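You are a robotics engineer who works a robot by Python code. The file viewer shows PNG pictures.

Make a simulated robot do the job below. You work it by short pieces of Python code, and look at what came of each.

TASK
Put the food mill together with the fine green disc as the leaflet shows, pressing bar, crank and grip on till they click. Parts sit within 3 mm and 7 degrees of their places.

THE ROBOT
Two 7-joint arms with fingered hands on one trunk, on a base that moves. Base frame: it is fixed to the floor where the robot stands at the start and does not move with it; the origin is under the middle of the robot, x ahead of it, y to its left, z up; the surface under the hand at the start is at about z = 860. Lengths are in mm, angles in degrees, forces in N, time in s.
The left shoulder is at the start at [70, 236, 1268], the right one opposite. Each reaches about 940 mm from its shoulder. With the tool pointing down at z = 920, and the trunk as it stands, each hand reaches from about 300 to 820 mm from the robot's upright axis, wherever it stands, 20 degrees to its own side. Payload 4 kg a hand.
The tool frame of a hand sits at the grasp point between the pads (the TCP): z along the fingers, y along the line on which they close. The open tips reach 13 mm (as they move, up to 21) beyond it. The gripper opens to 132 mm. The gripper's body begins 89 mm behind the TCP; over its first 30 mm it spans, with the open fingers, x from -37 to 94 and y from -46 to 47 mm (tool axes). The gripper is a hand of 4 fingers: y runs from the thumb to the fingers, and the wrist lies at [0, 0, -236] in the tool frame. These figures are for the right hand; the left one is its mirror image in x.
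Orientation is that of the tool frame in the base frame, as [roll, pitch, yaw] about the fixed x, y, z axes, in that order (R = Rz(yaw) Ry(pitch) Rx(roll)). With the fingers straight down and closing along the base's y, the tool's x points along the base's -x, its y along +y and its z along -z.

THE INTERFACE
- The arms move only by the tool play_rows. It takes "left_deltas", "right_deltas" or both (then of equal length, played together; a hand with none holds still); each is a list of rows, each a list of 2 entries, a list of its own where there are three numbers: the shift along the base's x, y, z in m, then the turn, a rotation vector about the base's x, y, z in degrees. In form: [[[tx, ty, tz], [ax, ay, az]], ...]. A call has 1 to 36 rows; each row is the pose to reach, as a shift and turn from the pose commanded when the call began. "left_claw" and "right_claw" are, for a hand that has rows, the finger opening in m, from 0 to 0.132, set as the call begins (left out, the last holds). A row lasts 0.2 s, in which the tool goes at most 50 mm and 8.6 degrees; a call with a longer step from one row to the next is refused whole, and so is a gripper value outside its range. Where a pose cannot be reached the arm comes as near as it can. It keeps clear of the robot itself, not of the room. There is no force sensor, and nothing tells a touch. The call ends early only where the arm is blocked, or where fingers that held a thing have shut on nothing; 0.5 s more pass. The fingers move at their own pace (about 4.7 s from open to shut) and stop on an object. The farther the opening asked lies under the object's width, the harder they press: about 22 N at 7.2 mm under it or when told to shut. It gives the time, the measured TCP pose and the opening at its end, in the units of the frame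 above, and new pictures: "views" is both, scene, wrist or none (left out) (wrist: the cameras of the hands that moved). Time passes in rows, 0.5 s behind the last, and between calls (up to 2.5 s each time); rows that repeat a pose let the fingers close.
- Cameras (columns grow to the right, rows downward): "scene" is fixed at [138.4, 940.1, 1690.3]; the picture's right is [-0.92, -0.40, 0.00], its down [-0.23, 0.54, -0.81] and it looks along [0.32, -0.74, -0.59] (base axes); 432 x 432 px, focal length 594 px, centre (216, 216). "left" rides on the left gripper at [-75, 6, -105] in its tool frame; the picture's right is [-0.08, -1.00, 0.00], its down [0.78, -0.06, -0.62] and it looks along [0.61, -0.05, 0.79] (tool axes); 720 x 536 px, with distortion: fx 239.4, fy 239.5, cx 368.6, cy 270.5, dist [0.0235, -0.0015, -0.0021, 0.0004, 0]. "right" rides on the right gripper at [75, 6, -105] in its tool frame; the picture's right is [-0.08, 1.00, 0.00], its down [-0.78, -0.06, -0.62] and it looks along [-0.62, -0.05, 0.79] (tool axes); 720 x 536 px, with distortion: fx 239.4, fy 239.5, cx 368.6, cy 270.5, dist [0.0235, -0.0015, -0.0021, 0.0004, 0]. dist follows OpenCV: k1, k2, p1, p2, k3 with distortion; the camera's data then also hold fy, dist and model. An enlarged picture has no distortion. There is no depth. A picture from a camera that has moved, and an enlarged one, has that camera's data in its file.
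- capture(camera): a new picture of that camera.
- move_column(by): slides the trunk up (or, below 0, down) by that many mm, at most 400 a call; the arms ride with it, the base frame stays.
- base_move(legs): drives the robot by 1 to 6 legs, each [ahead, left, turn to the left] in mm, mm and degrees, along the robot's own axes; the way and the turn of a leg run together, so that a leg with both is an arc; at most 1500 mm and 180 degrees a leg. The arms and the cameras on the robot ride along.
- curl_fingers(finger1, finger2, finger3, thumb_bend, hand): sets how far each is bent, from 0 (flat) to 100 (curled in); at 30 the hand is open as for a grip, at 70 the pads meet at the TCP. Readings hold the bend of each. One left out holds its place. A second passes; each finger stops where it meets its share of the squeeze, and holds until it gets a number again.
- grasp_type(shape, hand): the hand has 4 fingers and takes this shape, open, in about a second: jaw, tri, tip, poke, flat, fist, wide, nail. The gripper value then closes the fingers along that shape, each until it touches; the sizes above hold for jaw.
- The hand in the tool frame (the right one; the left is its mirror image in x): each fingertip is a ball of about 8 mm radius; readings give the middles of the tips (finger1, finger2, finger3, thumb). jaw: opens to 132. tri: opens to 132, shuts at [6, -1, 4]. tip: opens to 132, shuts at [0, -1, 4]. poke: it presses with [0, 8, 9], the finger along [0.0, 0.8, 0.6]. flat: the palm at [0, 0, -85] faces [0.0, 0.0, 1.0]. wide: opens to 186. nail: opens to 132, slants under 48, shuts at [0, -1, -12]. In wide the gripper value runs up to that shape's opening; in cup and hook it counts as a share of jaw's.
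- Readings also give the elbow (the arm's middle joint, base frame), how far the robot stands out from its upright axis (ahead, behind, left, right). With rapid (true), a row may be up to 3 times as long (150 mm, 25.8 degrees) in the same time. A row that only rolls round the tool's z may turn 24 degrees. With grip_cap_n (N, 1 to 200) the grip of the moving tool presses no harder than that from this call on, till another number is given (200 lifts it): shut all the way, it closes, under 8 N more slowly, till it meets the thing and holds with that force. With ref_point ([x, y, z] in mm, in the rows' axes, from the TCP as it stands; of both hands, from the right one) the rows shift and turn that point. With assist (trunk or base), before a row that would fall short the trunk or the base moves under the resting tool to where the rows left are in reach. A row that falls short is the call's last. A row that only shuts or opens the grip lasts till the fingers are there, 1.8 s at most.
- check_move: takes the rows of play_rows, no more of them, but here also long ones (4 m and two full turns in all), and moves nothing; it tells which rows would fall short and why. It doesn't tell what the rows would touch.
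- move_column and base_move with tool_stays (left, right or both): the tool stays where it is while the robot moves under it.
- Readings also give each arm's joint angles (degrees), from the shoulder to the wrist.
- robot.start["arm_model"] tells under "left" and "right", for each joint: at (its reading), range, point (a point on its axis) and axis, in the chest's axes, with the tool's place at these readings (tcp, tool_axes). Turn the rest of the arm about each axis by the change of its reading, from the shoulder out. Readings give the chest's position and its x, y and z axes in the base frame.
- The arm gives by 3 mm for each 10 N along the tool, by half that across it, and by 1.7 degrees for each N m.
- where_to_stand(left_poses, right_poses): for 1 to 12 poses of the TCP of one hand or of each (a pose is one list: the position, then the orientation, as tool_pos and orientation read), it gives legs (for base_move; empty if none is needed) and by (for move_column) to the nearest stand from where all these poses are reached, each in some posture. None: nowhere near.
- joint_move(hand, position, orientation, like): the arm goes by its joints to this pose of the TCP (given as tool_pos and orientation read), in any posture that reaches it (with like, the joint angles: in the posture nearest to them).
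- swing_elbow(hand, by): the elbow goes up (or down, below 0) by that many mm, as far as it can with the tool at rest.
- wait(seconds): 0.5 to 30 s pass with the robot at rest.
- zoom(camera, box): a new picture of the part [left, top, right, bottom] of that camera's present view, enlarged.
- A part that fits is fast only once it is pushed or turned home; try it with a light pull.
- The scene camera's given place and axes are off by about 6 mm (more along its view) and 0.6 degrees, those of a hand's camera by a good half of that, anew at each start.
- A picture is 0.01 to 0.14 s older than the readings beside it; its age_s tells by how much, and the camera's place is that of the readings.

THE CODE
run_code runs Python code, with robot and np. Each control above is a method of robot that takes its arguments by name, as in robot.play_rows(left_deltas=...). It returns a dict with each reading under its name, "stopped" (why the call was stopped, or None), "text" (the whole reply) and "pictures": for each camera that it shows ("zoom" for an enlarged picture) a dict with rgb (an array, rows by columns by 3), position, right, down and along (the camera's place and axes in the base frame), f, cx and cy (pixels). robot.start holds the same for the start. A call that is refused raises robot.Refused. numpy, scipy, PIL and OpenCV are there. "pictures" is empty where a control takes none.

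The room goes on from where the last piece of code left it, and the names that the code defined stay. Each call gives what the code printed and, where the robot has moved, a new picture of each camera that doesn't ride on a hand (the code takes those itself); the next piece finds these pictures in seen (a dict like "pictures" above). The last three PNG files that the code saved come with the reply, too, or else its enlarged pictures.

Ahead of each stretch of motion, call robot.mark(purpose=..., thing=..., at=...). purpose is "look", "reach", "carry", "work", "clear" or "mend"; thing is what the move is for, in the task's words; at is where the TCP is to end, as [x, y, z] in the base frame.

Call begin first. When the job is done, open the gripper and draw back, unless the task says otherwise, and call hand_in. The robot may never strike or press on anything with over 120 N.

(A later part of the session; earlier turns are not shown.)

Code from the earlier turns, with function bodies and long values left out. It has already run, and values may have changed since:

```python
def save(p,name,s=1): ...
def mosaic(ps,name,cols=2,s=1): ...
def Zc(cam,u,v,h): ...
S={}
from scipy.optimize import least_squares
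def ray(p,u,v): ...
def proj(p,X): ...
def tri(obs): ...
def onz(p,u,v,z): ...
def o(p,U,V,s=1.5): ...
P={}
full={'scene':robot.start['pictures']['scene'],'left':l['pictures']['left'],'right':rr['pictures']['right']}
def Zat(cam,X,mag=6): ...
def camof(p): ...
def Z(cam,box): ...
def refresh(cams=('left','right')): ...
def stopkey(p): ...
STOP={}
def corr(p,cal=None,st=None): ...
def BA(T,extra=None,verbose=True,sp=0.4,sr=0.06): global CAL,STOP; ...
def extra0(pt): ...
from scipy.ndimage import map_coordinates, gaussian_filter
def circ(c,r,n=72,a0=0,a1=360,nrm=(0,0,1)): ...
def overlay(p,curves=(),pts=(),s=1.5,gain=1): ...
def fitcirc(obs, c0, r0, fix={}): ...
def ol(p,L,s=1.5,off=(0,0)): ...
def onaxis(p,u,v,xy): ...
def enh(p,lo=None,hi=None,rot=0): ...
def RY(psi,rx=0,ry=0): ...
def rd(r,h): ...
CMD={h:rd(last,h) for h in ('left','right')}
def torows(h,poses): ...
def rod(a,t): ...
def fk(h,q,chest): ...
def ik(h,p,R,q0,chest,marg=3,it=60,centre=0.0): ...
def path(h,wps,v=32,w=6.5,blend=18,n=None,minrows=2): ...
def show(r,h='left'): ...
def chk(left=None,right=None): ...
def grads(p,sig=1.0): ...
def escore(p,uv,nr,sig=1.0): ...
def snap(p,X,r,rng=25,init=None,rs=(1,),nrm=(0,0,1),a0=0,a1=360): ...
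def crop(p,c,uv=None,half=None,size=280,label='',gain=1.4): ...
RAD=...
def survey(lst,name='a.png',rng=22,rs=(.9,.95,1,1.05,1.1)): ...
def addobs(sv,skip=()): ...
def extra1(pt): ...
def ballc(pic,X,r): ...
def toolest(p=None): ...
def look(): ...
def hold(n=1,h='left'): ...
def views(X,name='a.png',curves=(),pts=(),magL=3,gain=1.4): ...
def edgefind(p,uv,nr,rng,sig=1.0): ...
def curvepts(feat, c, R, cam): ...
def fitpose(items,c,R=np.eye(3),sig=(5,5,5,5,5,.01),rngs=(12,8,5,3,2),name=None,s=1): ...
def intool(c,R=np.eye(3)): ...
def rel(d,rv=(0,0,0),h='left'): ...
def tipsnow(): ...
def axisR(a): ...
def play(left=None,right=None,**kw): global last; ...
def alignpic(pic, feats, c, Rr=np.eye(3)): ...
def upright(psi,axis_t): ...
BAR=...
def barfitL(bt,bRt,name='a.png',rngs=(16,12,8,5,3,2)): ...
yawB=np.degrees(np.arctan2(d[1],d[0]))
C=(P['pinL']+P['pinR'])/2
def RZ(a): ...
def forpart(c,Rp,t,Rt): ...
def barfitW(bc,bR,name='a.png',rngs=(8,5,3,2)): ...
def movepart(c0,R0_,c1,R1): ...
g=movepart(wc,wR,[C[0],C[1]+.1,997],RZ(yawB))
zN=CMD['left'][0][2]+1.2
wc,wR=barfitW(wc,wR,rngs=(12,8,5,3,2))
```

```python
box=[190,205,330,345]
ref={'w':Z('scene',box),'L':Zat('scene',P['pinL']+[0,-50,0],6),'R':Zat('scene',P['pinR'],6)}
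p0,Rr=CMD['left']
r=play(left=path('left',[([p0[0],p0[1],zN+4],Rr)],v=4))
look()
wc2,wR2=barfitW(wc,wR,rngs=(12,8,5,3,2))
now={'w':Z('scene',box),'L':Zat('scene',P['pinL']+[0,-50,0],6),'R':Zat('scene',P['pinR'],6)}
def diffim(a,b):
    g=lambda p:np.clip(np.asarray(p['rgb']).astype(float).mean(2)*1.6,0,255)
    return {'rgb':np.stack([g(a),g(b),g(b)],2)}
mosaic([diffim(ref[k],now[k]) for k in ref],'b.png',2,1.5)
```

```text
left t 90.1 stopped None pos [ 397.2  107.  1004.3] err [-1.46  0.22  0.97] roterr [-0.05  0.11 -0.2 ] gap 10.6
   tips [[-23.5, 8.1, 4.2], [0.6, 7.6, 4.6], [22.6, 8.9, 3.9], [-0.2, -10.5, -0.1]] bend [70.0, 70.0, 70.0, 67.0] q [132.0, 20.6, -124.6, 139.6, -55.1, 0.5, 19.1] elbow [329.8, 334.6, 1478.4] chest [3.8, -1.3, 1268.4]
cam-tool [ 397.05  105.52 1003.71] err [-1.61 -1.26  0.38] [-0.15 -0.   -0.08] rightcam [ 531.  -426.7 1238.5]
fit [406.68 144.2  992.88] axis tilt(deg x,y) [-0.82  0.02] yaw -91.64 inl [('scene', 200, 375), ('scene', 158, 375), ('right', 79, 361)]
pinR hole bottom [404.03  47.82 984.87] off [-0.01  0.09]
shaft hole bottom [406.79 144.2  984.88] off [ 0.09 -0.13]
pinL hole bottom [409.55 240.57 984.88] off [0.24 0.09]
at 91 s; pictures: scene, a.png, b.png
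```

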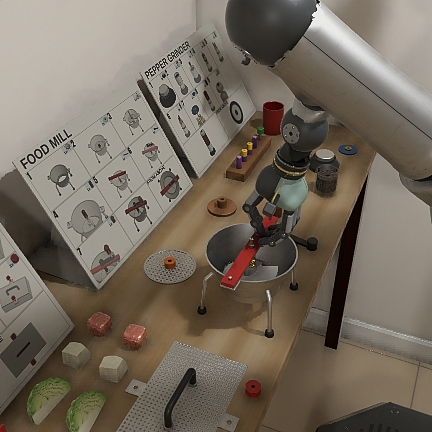

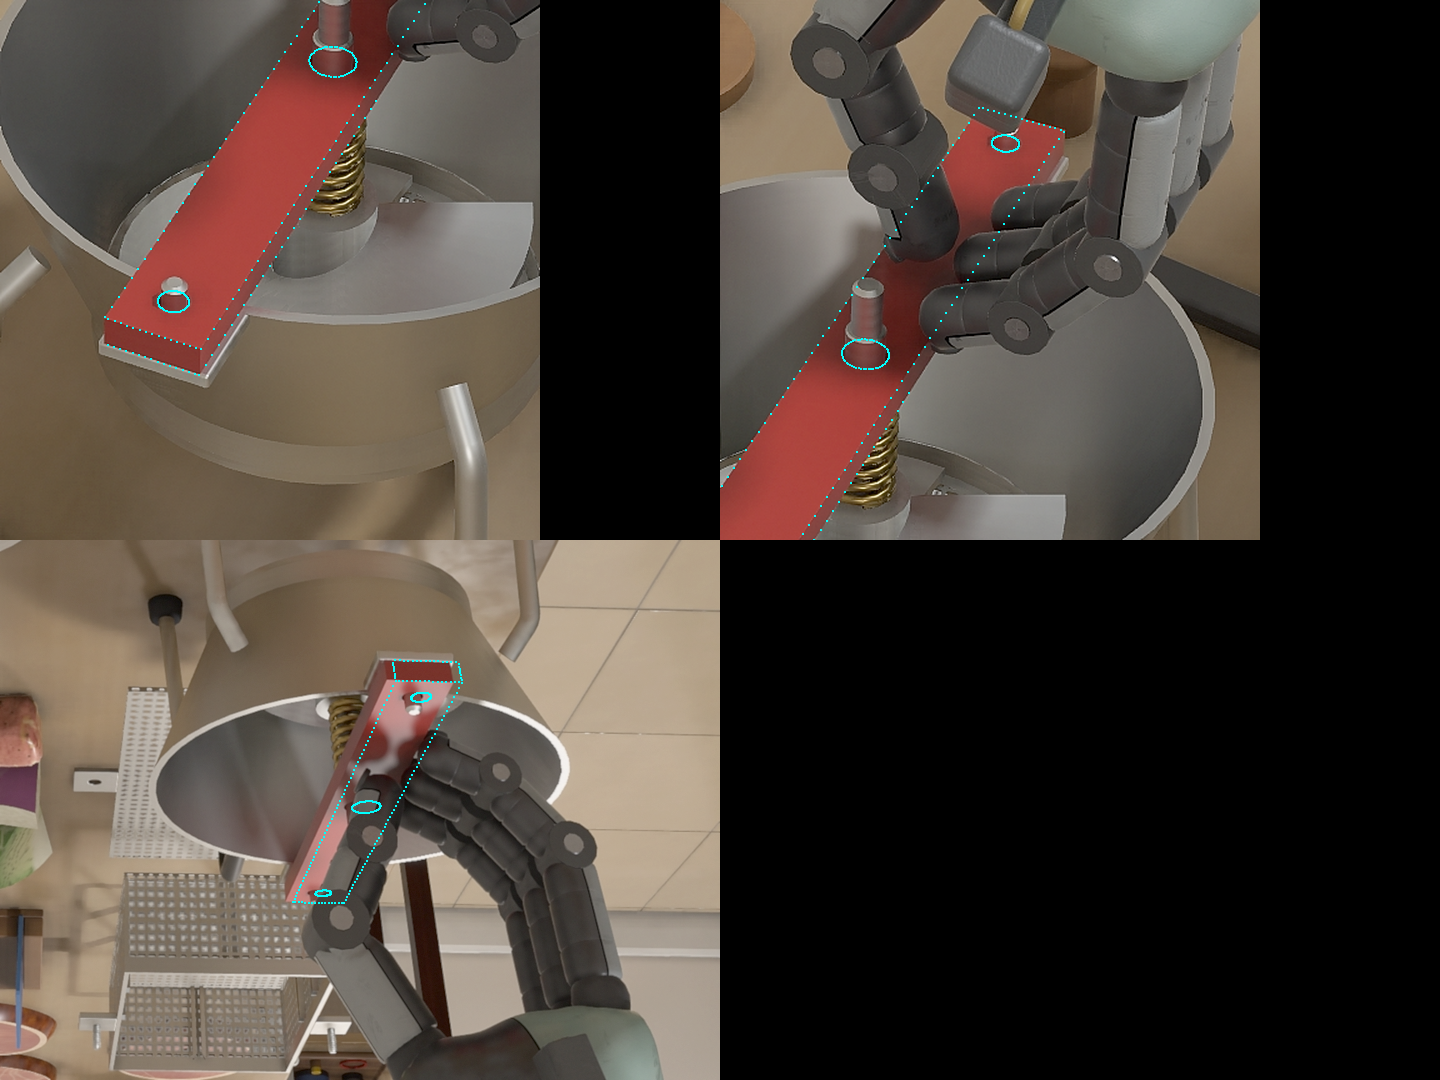

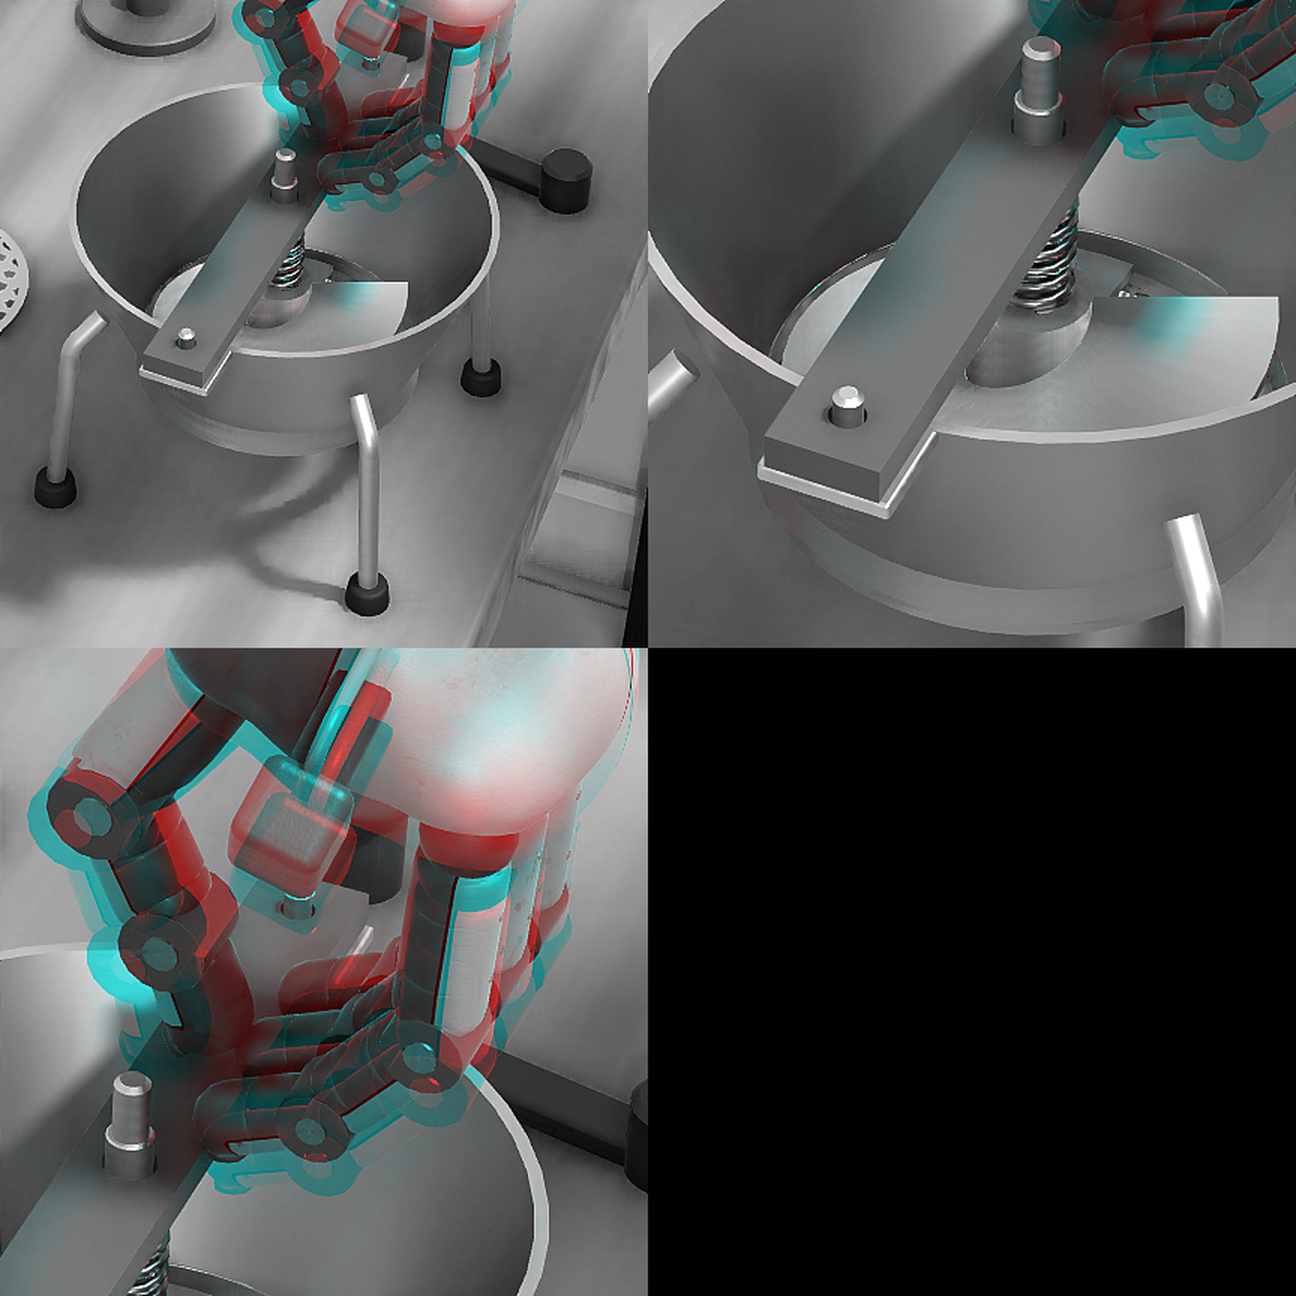

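```python
robot.mark(purpose='reach',thing='bar',at=[408.8,184,993.5])
Rg=RY(88.4,ry=1.5)
def go():
    return play(left=hold(1)+path('left',[([402,125,1008],RY(88.4,ry=-10)),([408.6,182,1003],Rg),([408.8,184,993.5],Rg)],v=12,w=4,blend=6),left_claw=0.042,grip_cap_n=200)
try: r=go()
except RuntimeError as e:
    print(e)
    if 'left the tool' in str(e): r=go()
look();p,R=toolest()
BC=np.array([406.7,144.1,992.8])
La=Zat('left',BC+[0,30,0],2.5)
bc,bR=fitpose([(La,BAR)],BC,RZ(yawB),sig=(5,5,5,.1,.1,1),rngs=(12,8,5,3,2),name='a.png');a,b=intool(bc,bR);print(a-40*b[:,0])
V=views(p,'b.png')
```

```text
left t 94.0 stopped None pos [409.6 183.1 993.3] err [ 0.8 -0.9 -0.2] roterr [-0.16 -0.19 -0.  ] gap 41.8
   tips [[-22.9, 28.5, 5.2], [0.1, 28.7, 4.7], [22.9, 29.1, 4.9], [0.2, -30.9, 4.2]] bend [57.0, 57.0, 57.0, 58.0] q [126.6, 37.8, -126.9, 130.0, -62.3, 14.9, -5.2] elbow [314.0, 428.6, 1425.7] chest [3.6, -0.2, 1267.9]
cam-tool [409.33 183.83 992.58] err [ 0.53 -0.17 -0.92] [-0.18 -0.23 -0.03] rightcam [ 533.3 -427.1 1238.5]
fit [407.2  143.78 992.75] axis tilt(deg x,y) [-0.    0.01] yaw -91.77 inl [('left', 128, 330)]
[ 0.1  0.9 -0.2]
at 94 s; pictures: scene, a.png, b.png
```

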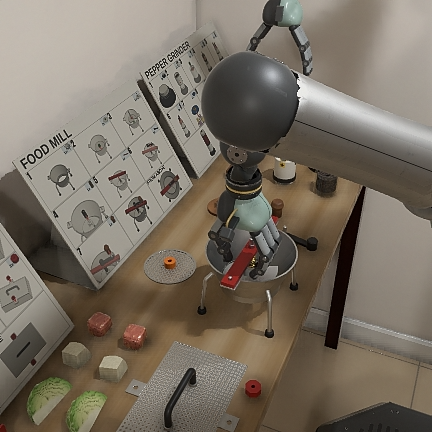

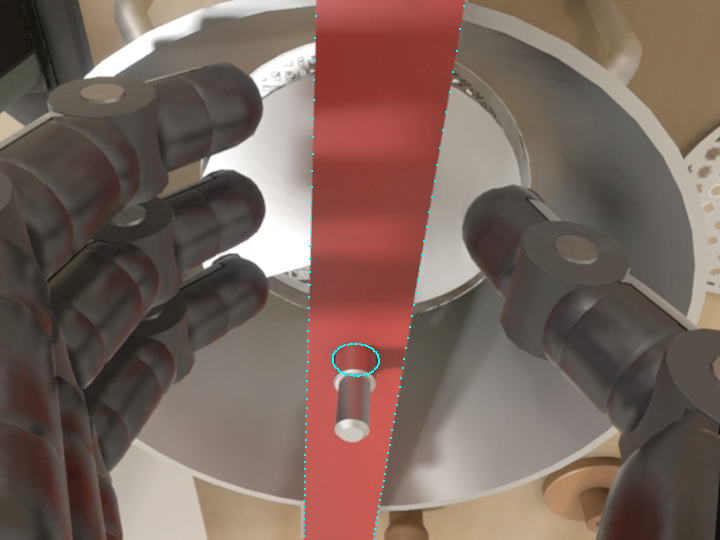

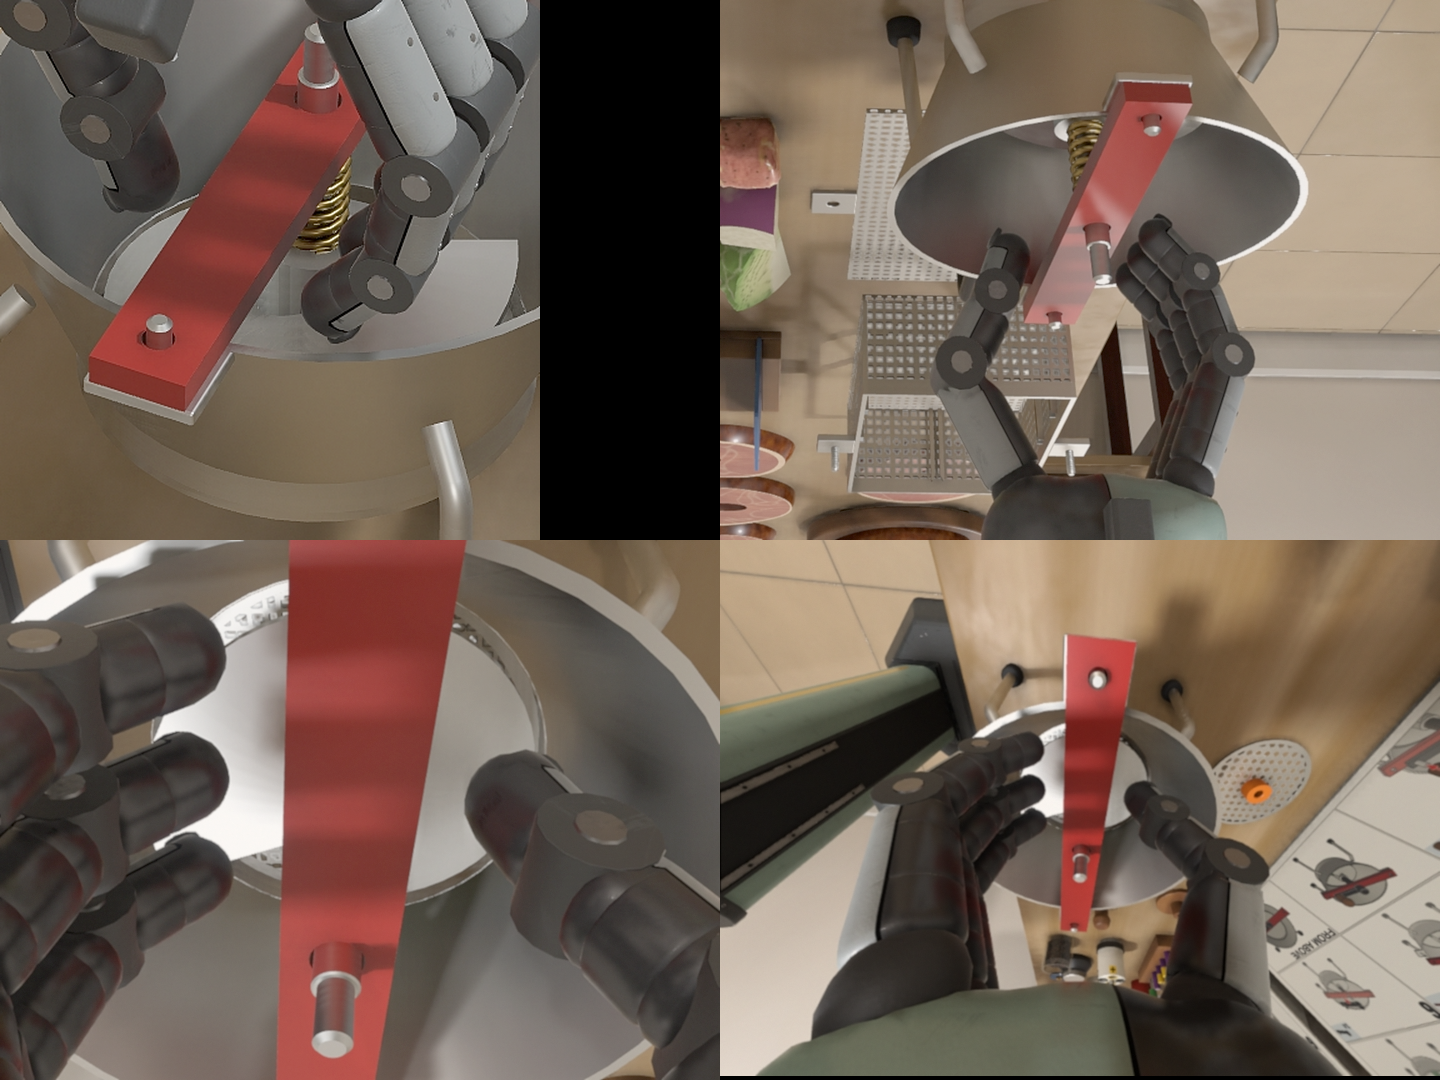

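```python
robot.mark(purpose='work',thing='bar',at=[408.8,184,993.5])
def snaps(): return {'w':Z('scene',box),'L':Zat('scene',P['pinL']+[0,-50,0],6),'F':Zc('scene',265,315,36)}
ref=snaps()
r=play(left=hold(1),left_claw=0.0)
r=play(left=path('left',[rel([0,0,-8])],v=2.5))
mid=snaps()
r=play(left=path('left',[rel([0,0,11.5])],v=4))
look();now=snaps()
mosaic([diffim(ref[k],mid[k]) for k in ('w','L')],'a.png',2,1.5)
mosaic([diffim(ref[k],now[k]) for k in ref]+[now['L']],'b.png',2,1.5)
```

```text
left t 95.6 stopped None pos [409.9 184.8 992.6] err [ 1.1  0.8 -0.9] roterr [-0.16 -0.19 -0.  ] gap 19.5
   tips [[-23.9, 16.9, 5.1], [-0.5, 16.2, 4.4], [22.8, 16.5, 4.8], [0.3, -19.1, 3.9]] bend [65.0, 65.0, 65.0, 64.0] q [126.5, 37.8, -126.9, 130.0, -62.3, 14.8, -5.2] elbow [309.0, 428.3, 1426.5] chest [3.9, -0.4, 1267.9]
left t 97.2 stopped None pos [408.8 183.2 990.8] err [ 0.  -0.8  5.3] roterr [-0.16 -0.19 -0.1 ] gap 19.3
   tips [[-23.9, 16.9, 5.1], [-0.5, 16.2, 4.4], [22.8, 16.5, 4.8], [0.3, -19.1, 3.9]] bend [65.0, 65.0, 65.0, 64.0] q [123.7, 38.8, -123.9, 129.4, -65.0, 14.1, -6.0] elbow [317.7, 432.7, 1413.9] chest [3.8, -0.5, 1267.9]
left t 98.7 stopped None pos [409.6 183.3 999.3] err [ 0.8 -0.7  2.3] roterr [-0.16  0.   -0.  ] gap 19.1
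   tips [[-23.9, 16.9, 5.1], [-0.5, 16.2, 4.4], [22.8, 16.5, 4.8], [0.3, -19.1, 3.9]] bend [65.0, 65.0, 64.0, 64.0] q [124.6, 39.0, -123.2, 129.8, -65.7, 15.3, -5.6] elbow [319.0, 432.8, 1417.5] chest [4.3, -0.0, 1267.5]
cam-tool [409.15 183.03 999.2 ] err [ 0.35 -0.97  2.2 ] [-0.13 -0.09 -0.14] rightcam [ 533.5 -427.2 1238.6]
at 99 s; pictures: scene, a.png, b.png
```

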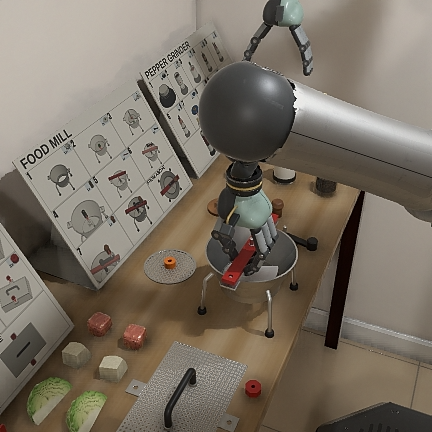

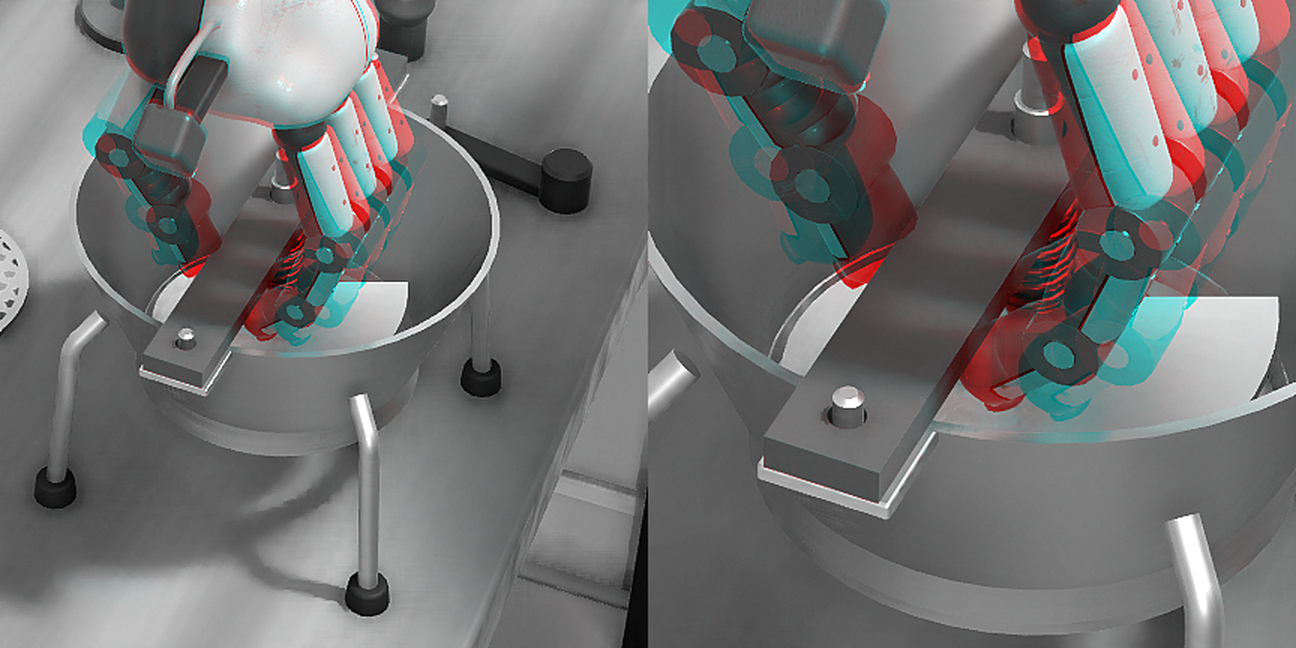

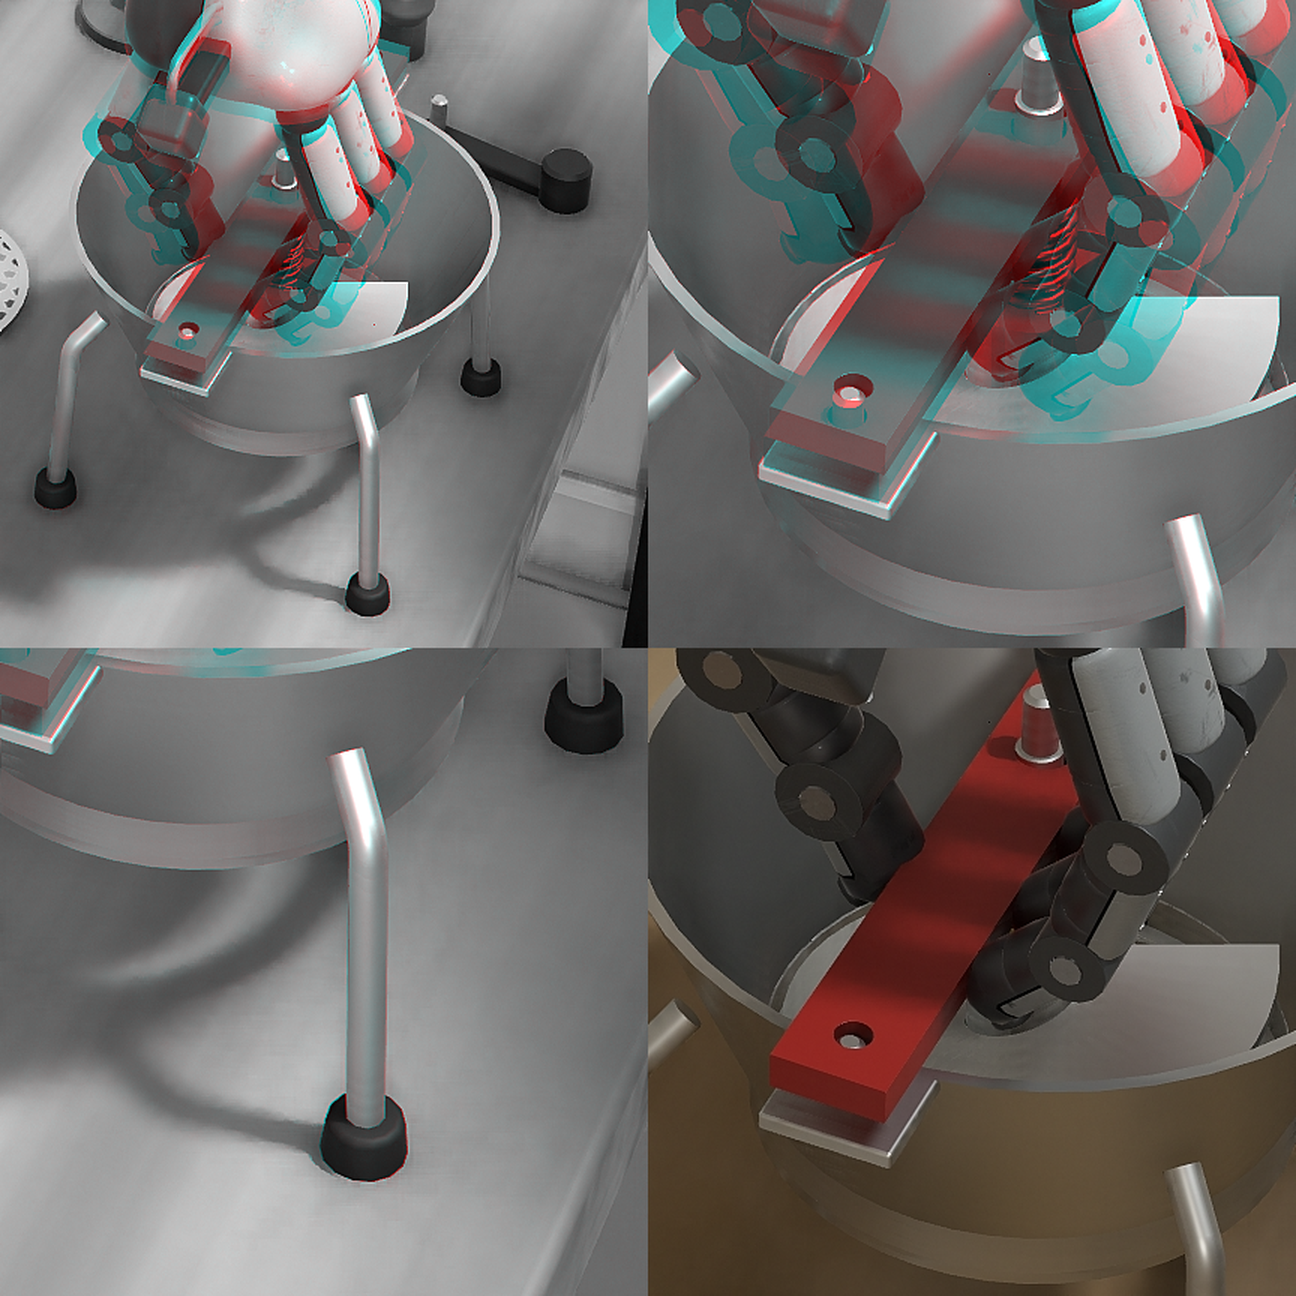

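```python
def shift(a,b,box):
    l,t,r_,b_=box
    g=lambda p:gaussian_filter(np.asarray(p['rgb']).astype(np.float32)[t:b_,l:r_],(.8,.8,0))
    A_,B_=g(a),g(b);yy,xx=np.mgrid[4:A_.shape[0]-4,4:A_.shape[1]-4]
    def f(x): return np.concatenate([(map_coordinates(B_[...,c],[yy+x[1],xx+x[0]],order=1,output=float)*(1+x[2])-A_[4:-4,4:-4,c]).ravel() for c in range(3)])
    return least_squares(f,[.01,.01,0],loss='soft_l1',f_scale=3,diff_step=None).x[:2]
with np.printoptions(precision=2):
    for nm,bx in (('bar corner',[70,265,100,298]),('bar end',[90,285,150,318]),('bar left edge',[95,235,130,268]),('leg',[335,335,385,400]),('rim',[240,280,330,305])):
        print(nm,shift(ref['L'],mid['L'],bx),shift(ref['L'],now['L'],bx))
    for nm,bx in (('footA',[225,385,265,415]),('footB',[18,308,58,342]),('footC',[302,235,340,268])): print(nm,shift(S['bowl'],ref['w'],bx),shift(ref['w'],mid['w'],bx),shift(ref['w'],now['w'],bx))
mosaic([crop(q['L'],np.array([130,290]),half=70,size=500) for q in (ref,mid,now)],'a.png',3)
def regright(names=('crankpin','crankhub','orange'),extra=()):
    k=stopkey(full['right']);STOP.pop(k,None);ob=[]
    for n in names:
        p=Zat('right',P[n],6);b=snap(p,P[n],RAD[n],14);ob.append((p,P[n],b[1]-OFFR.get(n,0)))
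    def f(x): return np.concatenate([proj(corr(p,None,{k:x}),X)-uv for p,X,uv in ob]+[x/np.array([1,1,1,.3,.3,.3])*.3])
    res=least_squares(f,np.zeros(6));STOP[k]=res.x
    with np.printoptions(precision=2): print('right reg',res.x,res.fun[:-6])
OFFR={'crankhub':np.array([1.4,.4]),'crankpin':np.array([.3,.4])}
regright()
wc,wR=barfitW(BC+[-.5,-.5,7],RZ(yawB),name='b.png',rngs=(12,8,5,3,2))
```

```text
bar corner [-0.09  0.28] [-1.89  0.17]
bar end [-1.18 -0.  ] [ 4.   -0.22]
bar left edge [ 0.05 -0.04] [-4.   -2.59]
leg [-0.  0.] [0.87 0.25]
rim [-4.    0.43] [-4.    0.58]
footA [ 0.   -0.02] [-0.  0.] [0.45 0.12]
footB [-0.02  0.01] [ 0.01 -0.01] [0.18 0.44]
footC [-0.01  0.01] [ 0.   -0.01] [-0.02 -0.04]
right reg [ 0.54 -0.48  0.29 -0.06  0.13 -0.05] [ 0.15 -0.19 -0.15  0.14  0.02  0.05]
fit [405.82 143.24 999.03] axis tilt(deg x,y) [-0.89 -0.44] yaw -91.68 inl [('scene', 174, 375), ('scene', 89, 375), ('right', 296, 361)]
pinR hole bottom [403.12  46.94 990.25] off [-0.92 -0.79]
shaft hole bottom [405.94 143.31 991.03] off [-0.76 -1.02]
pinL hole bottom [408.76 239.67 991.82] off [-0.55 -0.8 ]
at 99 s; pictures: a.png, b.png
```

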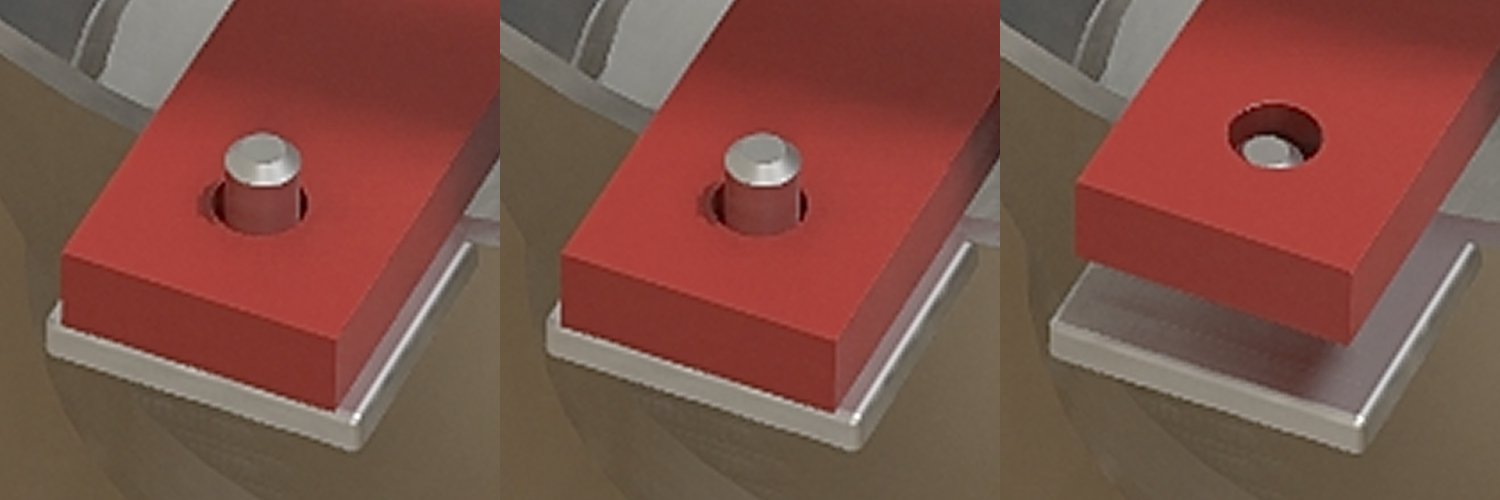

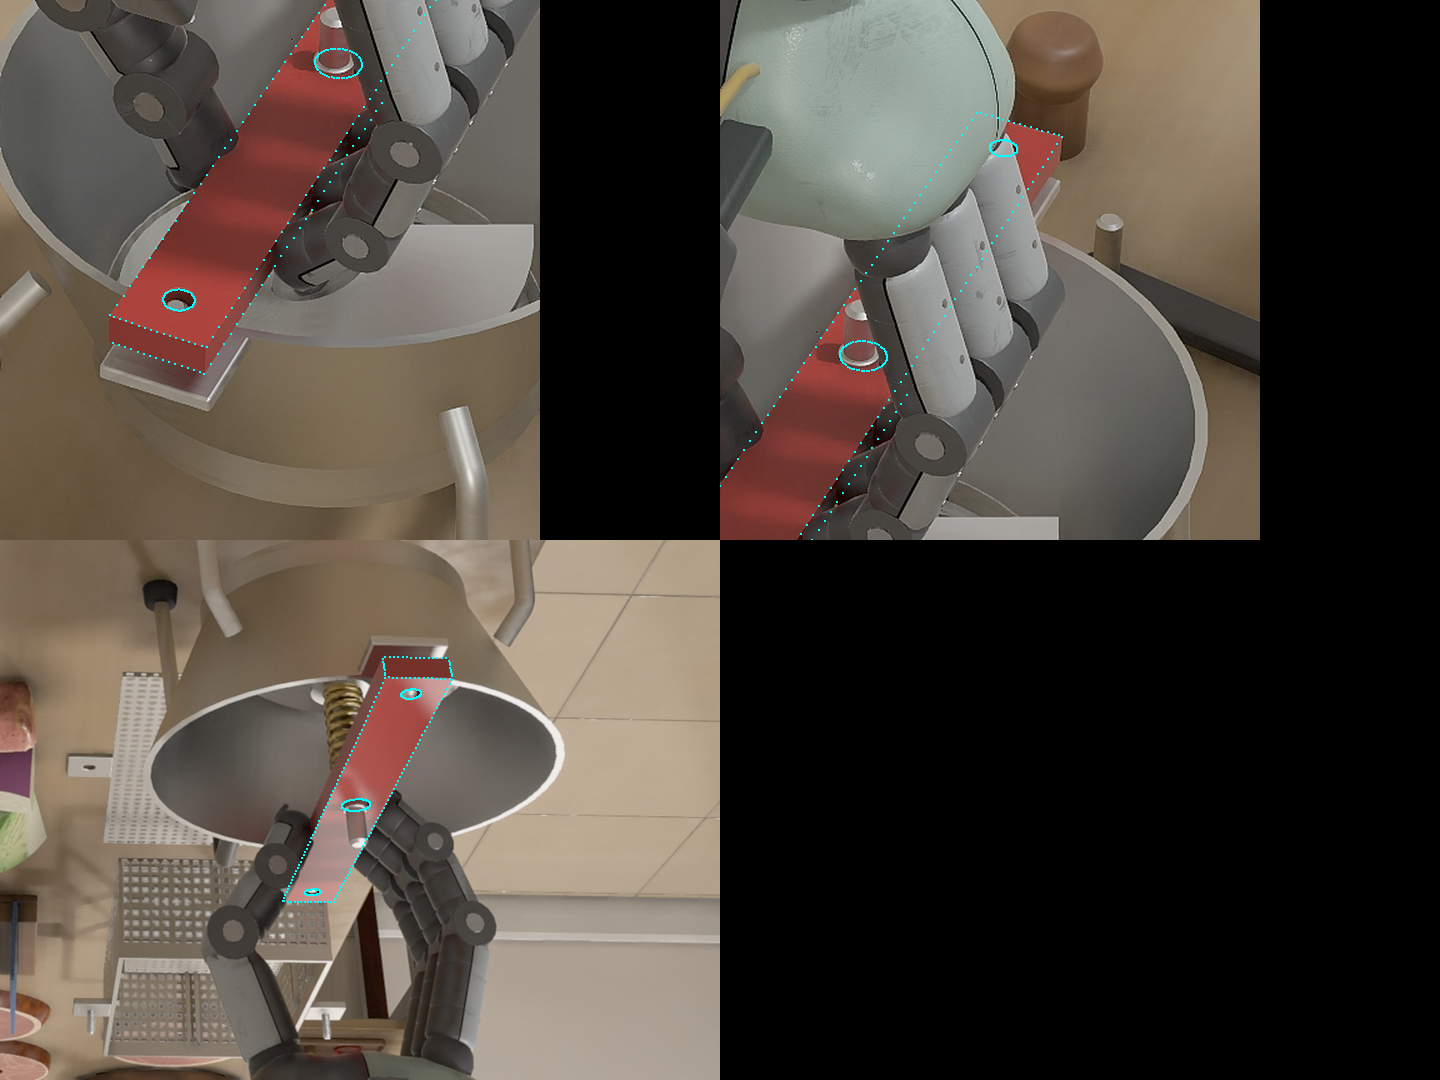

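```python
P['pinL']=P['pinL']+[-.28,.1,0];P['pinR']=P['pinR']+[.05,.1,0];C=(P['pinL']+P['pinR'])/2
d=P['pinR']-P['pinL'];yawB=np.degrees(np.arctan2(d[1],d[0]))
robot.mark(purpose='mend',thing='bar',at=[409.5,185,991])
g=movepart(wc,wR,[C[0],C[1],1011],RZ(yawB))
r=play(left=path('left',[(g[0]+[0,0,-6],g[1]),(g[0]+[0,0,13],g[1]),g],v=6,blend=2))
look();regright()
wc,wR=barfitW(np.array([C[0],C[1],1011]),RZ(yawB),rngs=(12,8,5,3,2))
```

```text
left t 100.8 stopped None pos [ 408.7  184.9 1009.1] err [-0.66 -0.05  0.49] roterr [ 0.   -0.28 -0.21] gap 19.1
   tips [[-23.9, 16.9, 5.1], [-0.5, 16.2, 4.4], [22.8, 16.5, 4.8], [0.3, -19.1, 3.9]] bend [65.0, 65.0, 64.0, 64.0] q [125.4, 39.7, -122.3, 129.2, -66.8, 17.6, -6.5] elbow [311.1, 435.0, 1416.9] chest [4.4, -0.1, 1267.5]
cam-tool [ 409.38  184.26 1007.96] err [ 0.02 -0.69 -0.65] [ 0.12 -0.12 -0.33] rightcam [ 533.4 -427.2 1238.5]
right reg [ 0.22 -0.42  0.37 -0.04  0.15 -0.05] [ 0.06 -0.19 -0.09  0.15  0.04  0.04]
fit [ 406.49  144.82 1009.14] axis tilt(deg x,y) [ 0.14 -0.26] yaw -91.84 inl [('scene', 198, 375), ('scene', 114, 375), ('right', 325, 361)]
pinR hole bottom [ 403.37   48.49 1000.71] off [-0.72  0.66]
shaft hole bottom [ 406.47  144.85 1001.14] off [-0.23  0.53]
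pinL hole bottom [ 409.57  241.21 1001.57] off [0.54 0.64]
at 101 s; pictures: scene, a.png
```

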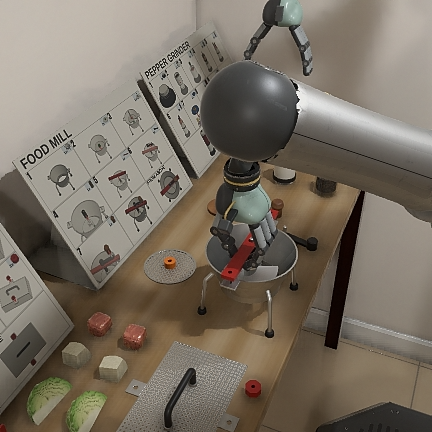

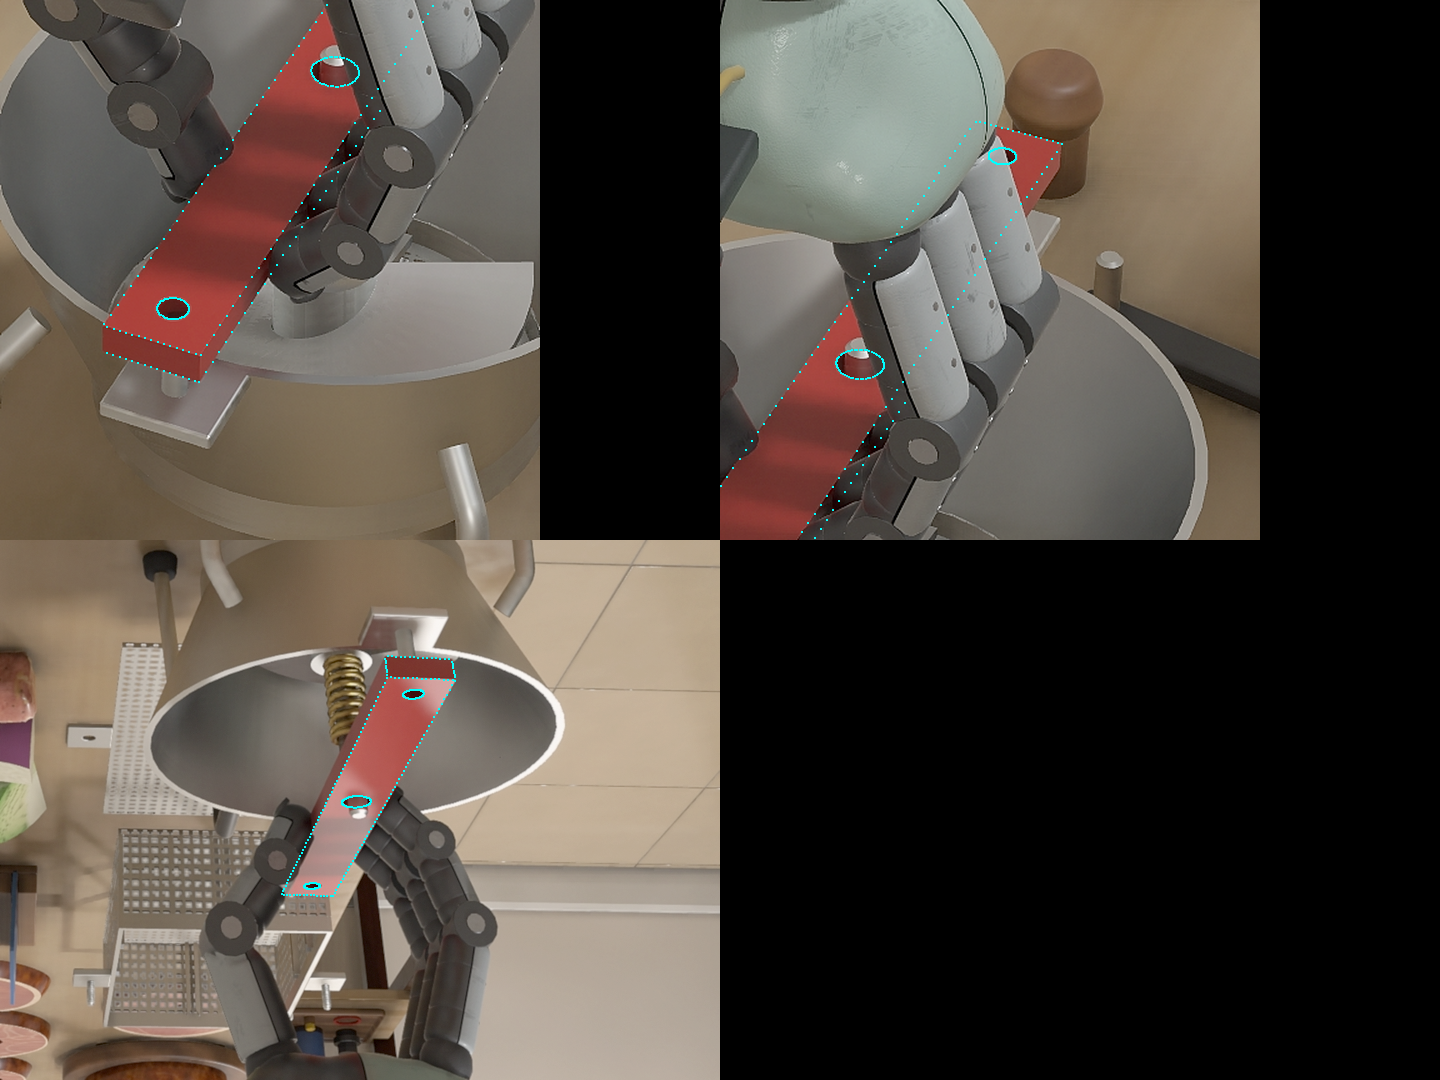

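```python
robot.mark(purpose='work',thing='bar',at=[409.3,184.4,991])
g=movepart(wc,wR,[C[0],C[1],992.75],RZ(yawB));zN=g[0][2];print(zN)
r=play(left=path('left',[(g[0]+[0,0,14.5],g[1]),(g[0]+[0,0,-9],g[1])],v=3,w=1,blend=.8))
look();regright()
wc,wR=barfitW(np.array([C[0],C[1],992.8]),RZ(yawB),rngs=(12,8,5,3,2))
pr2=snaps()
mosaic([crop(q['L'],np.array([130,290]),half=70,size=500) for q in (ref,mid,pr2)],'b.png',3)
def bargrip():
    La=Zat('left',BC+[0,30,0],2.5)
    bc,bR=fitpose([(La,BAR)],BC,RZ(yawB),sig=(5,5,5,.1,.1,1),rngs=(12,8,5,3,2));a,b=intool(bc,bR);print('bar in tool',a-40*b[:,0])
bargrip()
```

```text
992.0429647073471
left t 103.2 stopped None pos [408.1 185.  990. ] err [-1.07  0.64  6.96] roterr [-0.14 -0.52 -0.08] gap 19.8
   tips [[-23.9, 16.9, 5.1], [-0.5, 16.2, 4.4], [22.8, 16.5, 4.8], [0.3, -19.1, 3.9]] bend [65.0, 65.0, 65.0, 64.0] q [122.8, 40.0, -123.0, 129.1, -65.6, 14.2, -6.4] elbow [317.6, 437.6, 1407.4] chest [1.3, -0.6, 1267.7]
cam-tool [409.49 183.56 990.3 ] err [ 0.32 -0.8   7.26] [-0.18 -0.48 -0.18] rightcam [ 531.8 -426.9 1238.7]
right reg [ 0.48 -0.65 -0.08  0.1   0.01 -0.13] [ 0.14 -0.15 -0.12  0.09 -0.01  0.05]
fit [406.41 144.19 992.86] axis tilt(deg x,y) [-0.13  0.15] yaw -91.39 inl [('scene', 164, 375), ('scene', 102, 375), ('right', 280, 361)]
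pinR hole bottom [404.08  47.79 985.1 ] off [-0.   -0.04]
shaft hole bottom [406.43 144.17 984.86] off [-0.27 -0.15]
pinL hole bottom [408.77 240.55 984.62] off [-0.26 -0.02]
fit [407.48 143.6  993.53] axis tilt(deg x,y) [-0.    0.01] yaw -91.36 inl [('left', 121, 330)]
bar in tool [ 0.   1.2 -3.2]
at 103 s; pictures: scene, a.png, b.png
```

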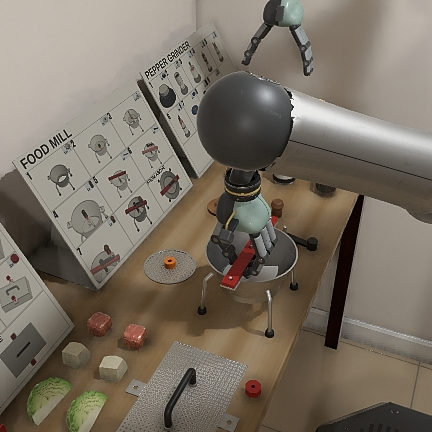

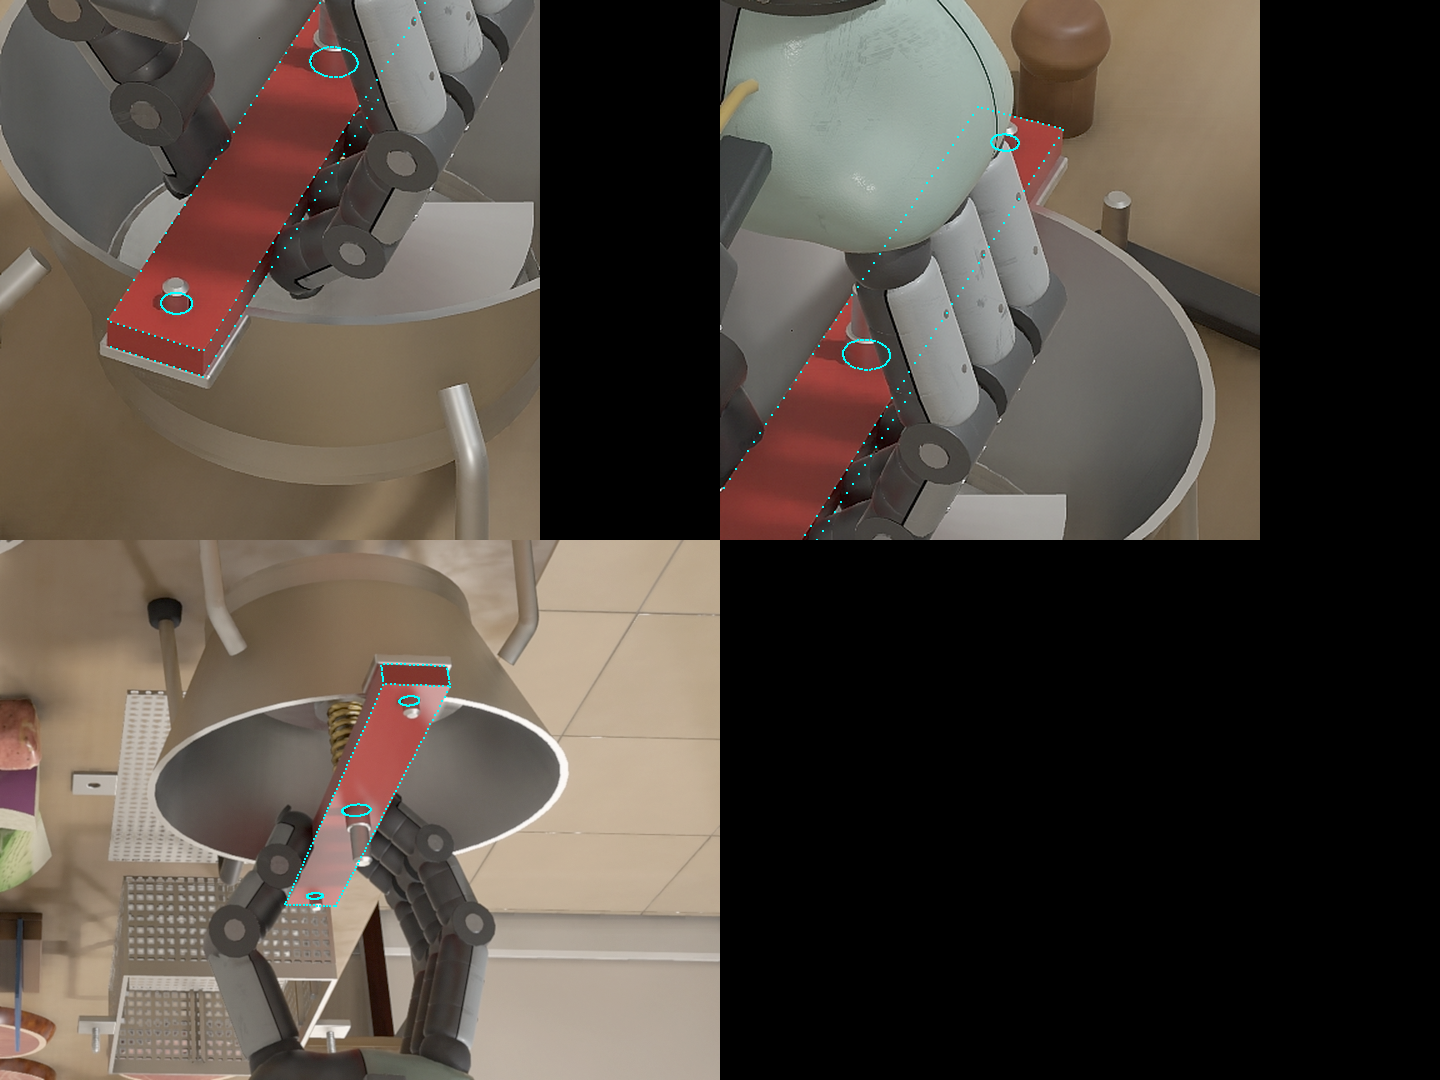

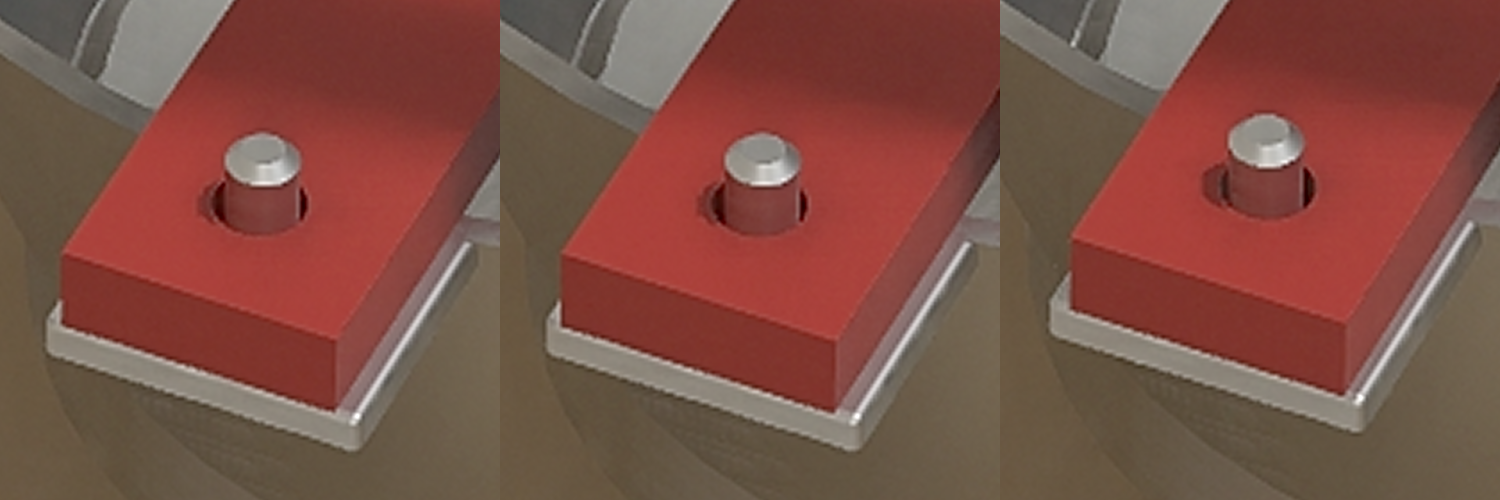

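```python
p0,Rr=CMD['left']
r=play(left=path('left',[([p0[0],p0[1],988.8],Rr)],v=4))
look();bargrip();un=snaps()
r=play(left=hold(2)+path('left',[rel([0,0,4])],v=1.5),grip_cap_n=2)
look();bargrip();now=snaps()
mosaic([crop(q['L'],np.array([130,290]),half=70,size=500) for q in (pr2,un,now)],'b.png',3)
mosaic([diffim(un['L'],now['L'])],'a.png',1,2)
with np.printoptions(precision=2): print(shift(pr2['L'],un['L'],[70,260,100,293]),shift(pr2['L'],now['L'],[70,260,100,293]))
```

```text
left t 104.4 stopped None pos [408.4 184.7 990.8] err [-0.77  0.34  2.  ] roterr [ 0.06 -0.23 -0.08] gap 20.1
   tips [[-23.9, 16.9, 5.1], [-0.5, 16.2, 4.4], [22.8, 16.5, 4.8], [0.3, -19.1, 3.9]] bend [65.0, 65.0, 64.0, 64.0] q [122.9, 39.9, -122.8, 129.1, -65.9, 14.7, -6.4] elbow [316.4, 438.2, 1407.3] chest [4.7, -1.8, 1267.8]
cam-tool [409.47 183.9  991.02] err [ 0.3  -0.46  2.22] [-0.04 -0.14 -0.19] rightcam [ 534.1 -426.7 1237.8]
fit [406.98 143.84 993.25] axis tilt(deg x,y) [-0.    0.01] yaw -91.36 inl [('left', 123, 330)]
bar in tool [ 0.1  1.6 -2.2]
left t 106.2 stopped None pos [409.1 184.2 992.8] err [-0.07 -0.16  0.  ] roterr [-0.04 -0.23 -0.08] gap 19.8
   tips [[-22.8, 19.4, 4.9], [0.1, 18.7, 5.3], [22.4, 19.2, 5.2], [0.0, -19.6, 4.3]] bend [64.0, 63.0, 64.0, 64.0] q [123.1, 40.0, -122.6, 129.2, -66.0, 15.0, -6.3] elbow [317.7, 438.9, 1406.3] chest [5.2, -1.7, 1267.9]
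cam-tool [408.93 183.83 992.74] err [-0.24 -0.52 -0.06] [-0.14 -0.19 -0.22] rightcam [ 534.1 -426.6 1238. ]
fit [406.51 143.79 992.92] axis tilt(deg x,y) [-0.  0.] yaw -91.39 inl [('left', 130, 330)]
bar in tool [ 0.1  1.4 -0.1]
[ 0.03 -0.07] [-0.   -0.59]
at 106 s; pictures: scene, b.png, a.png
```

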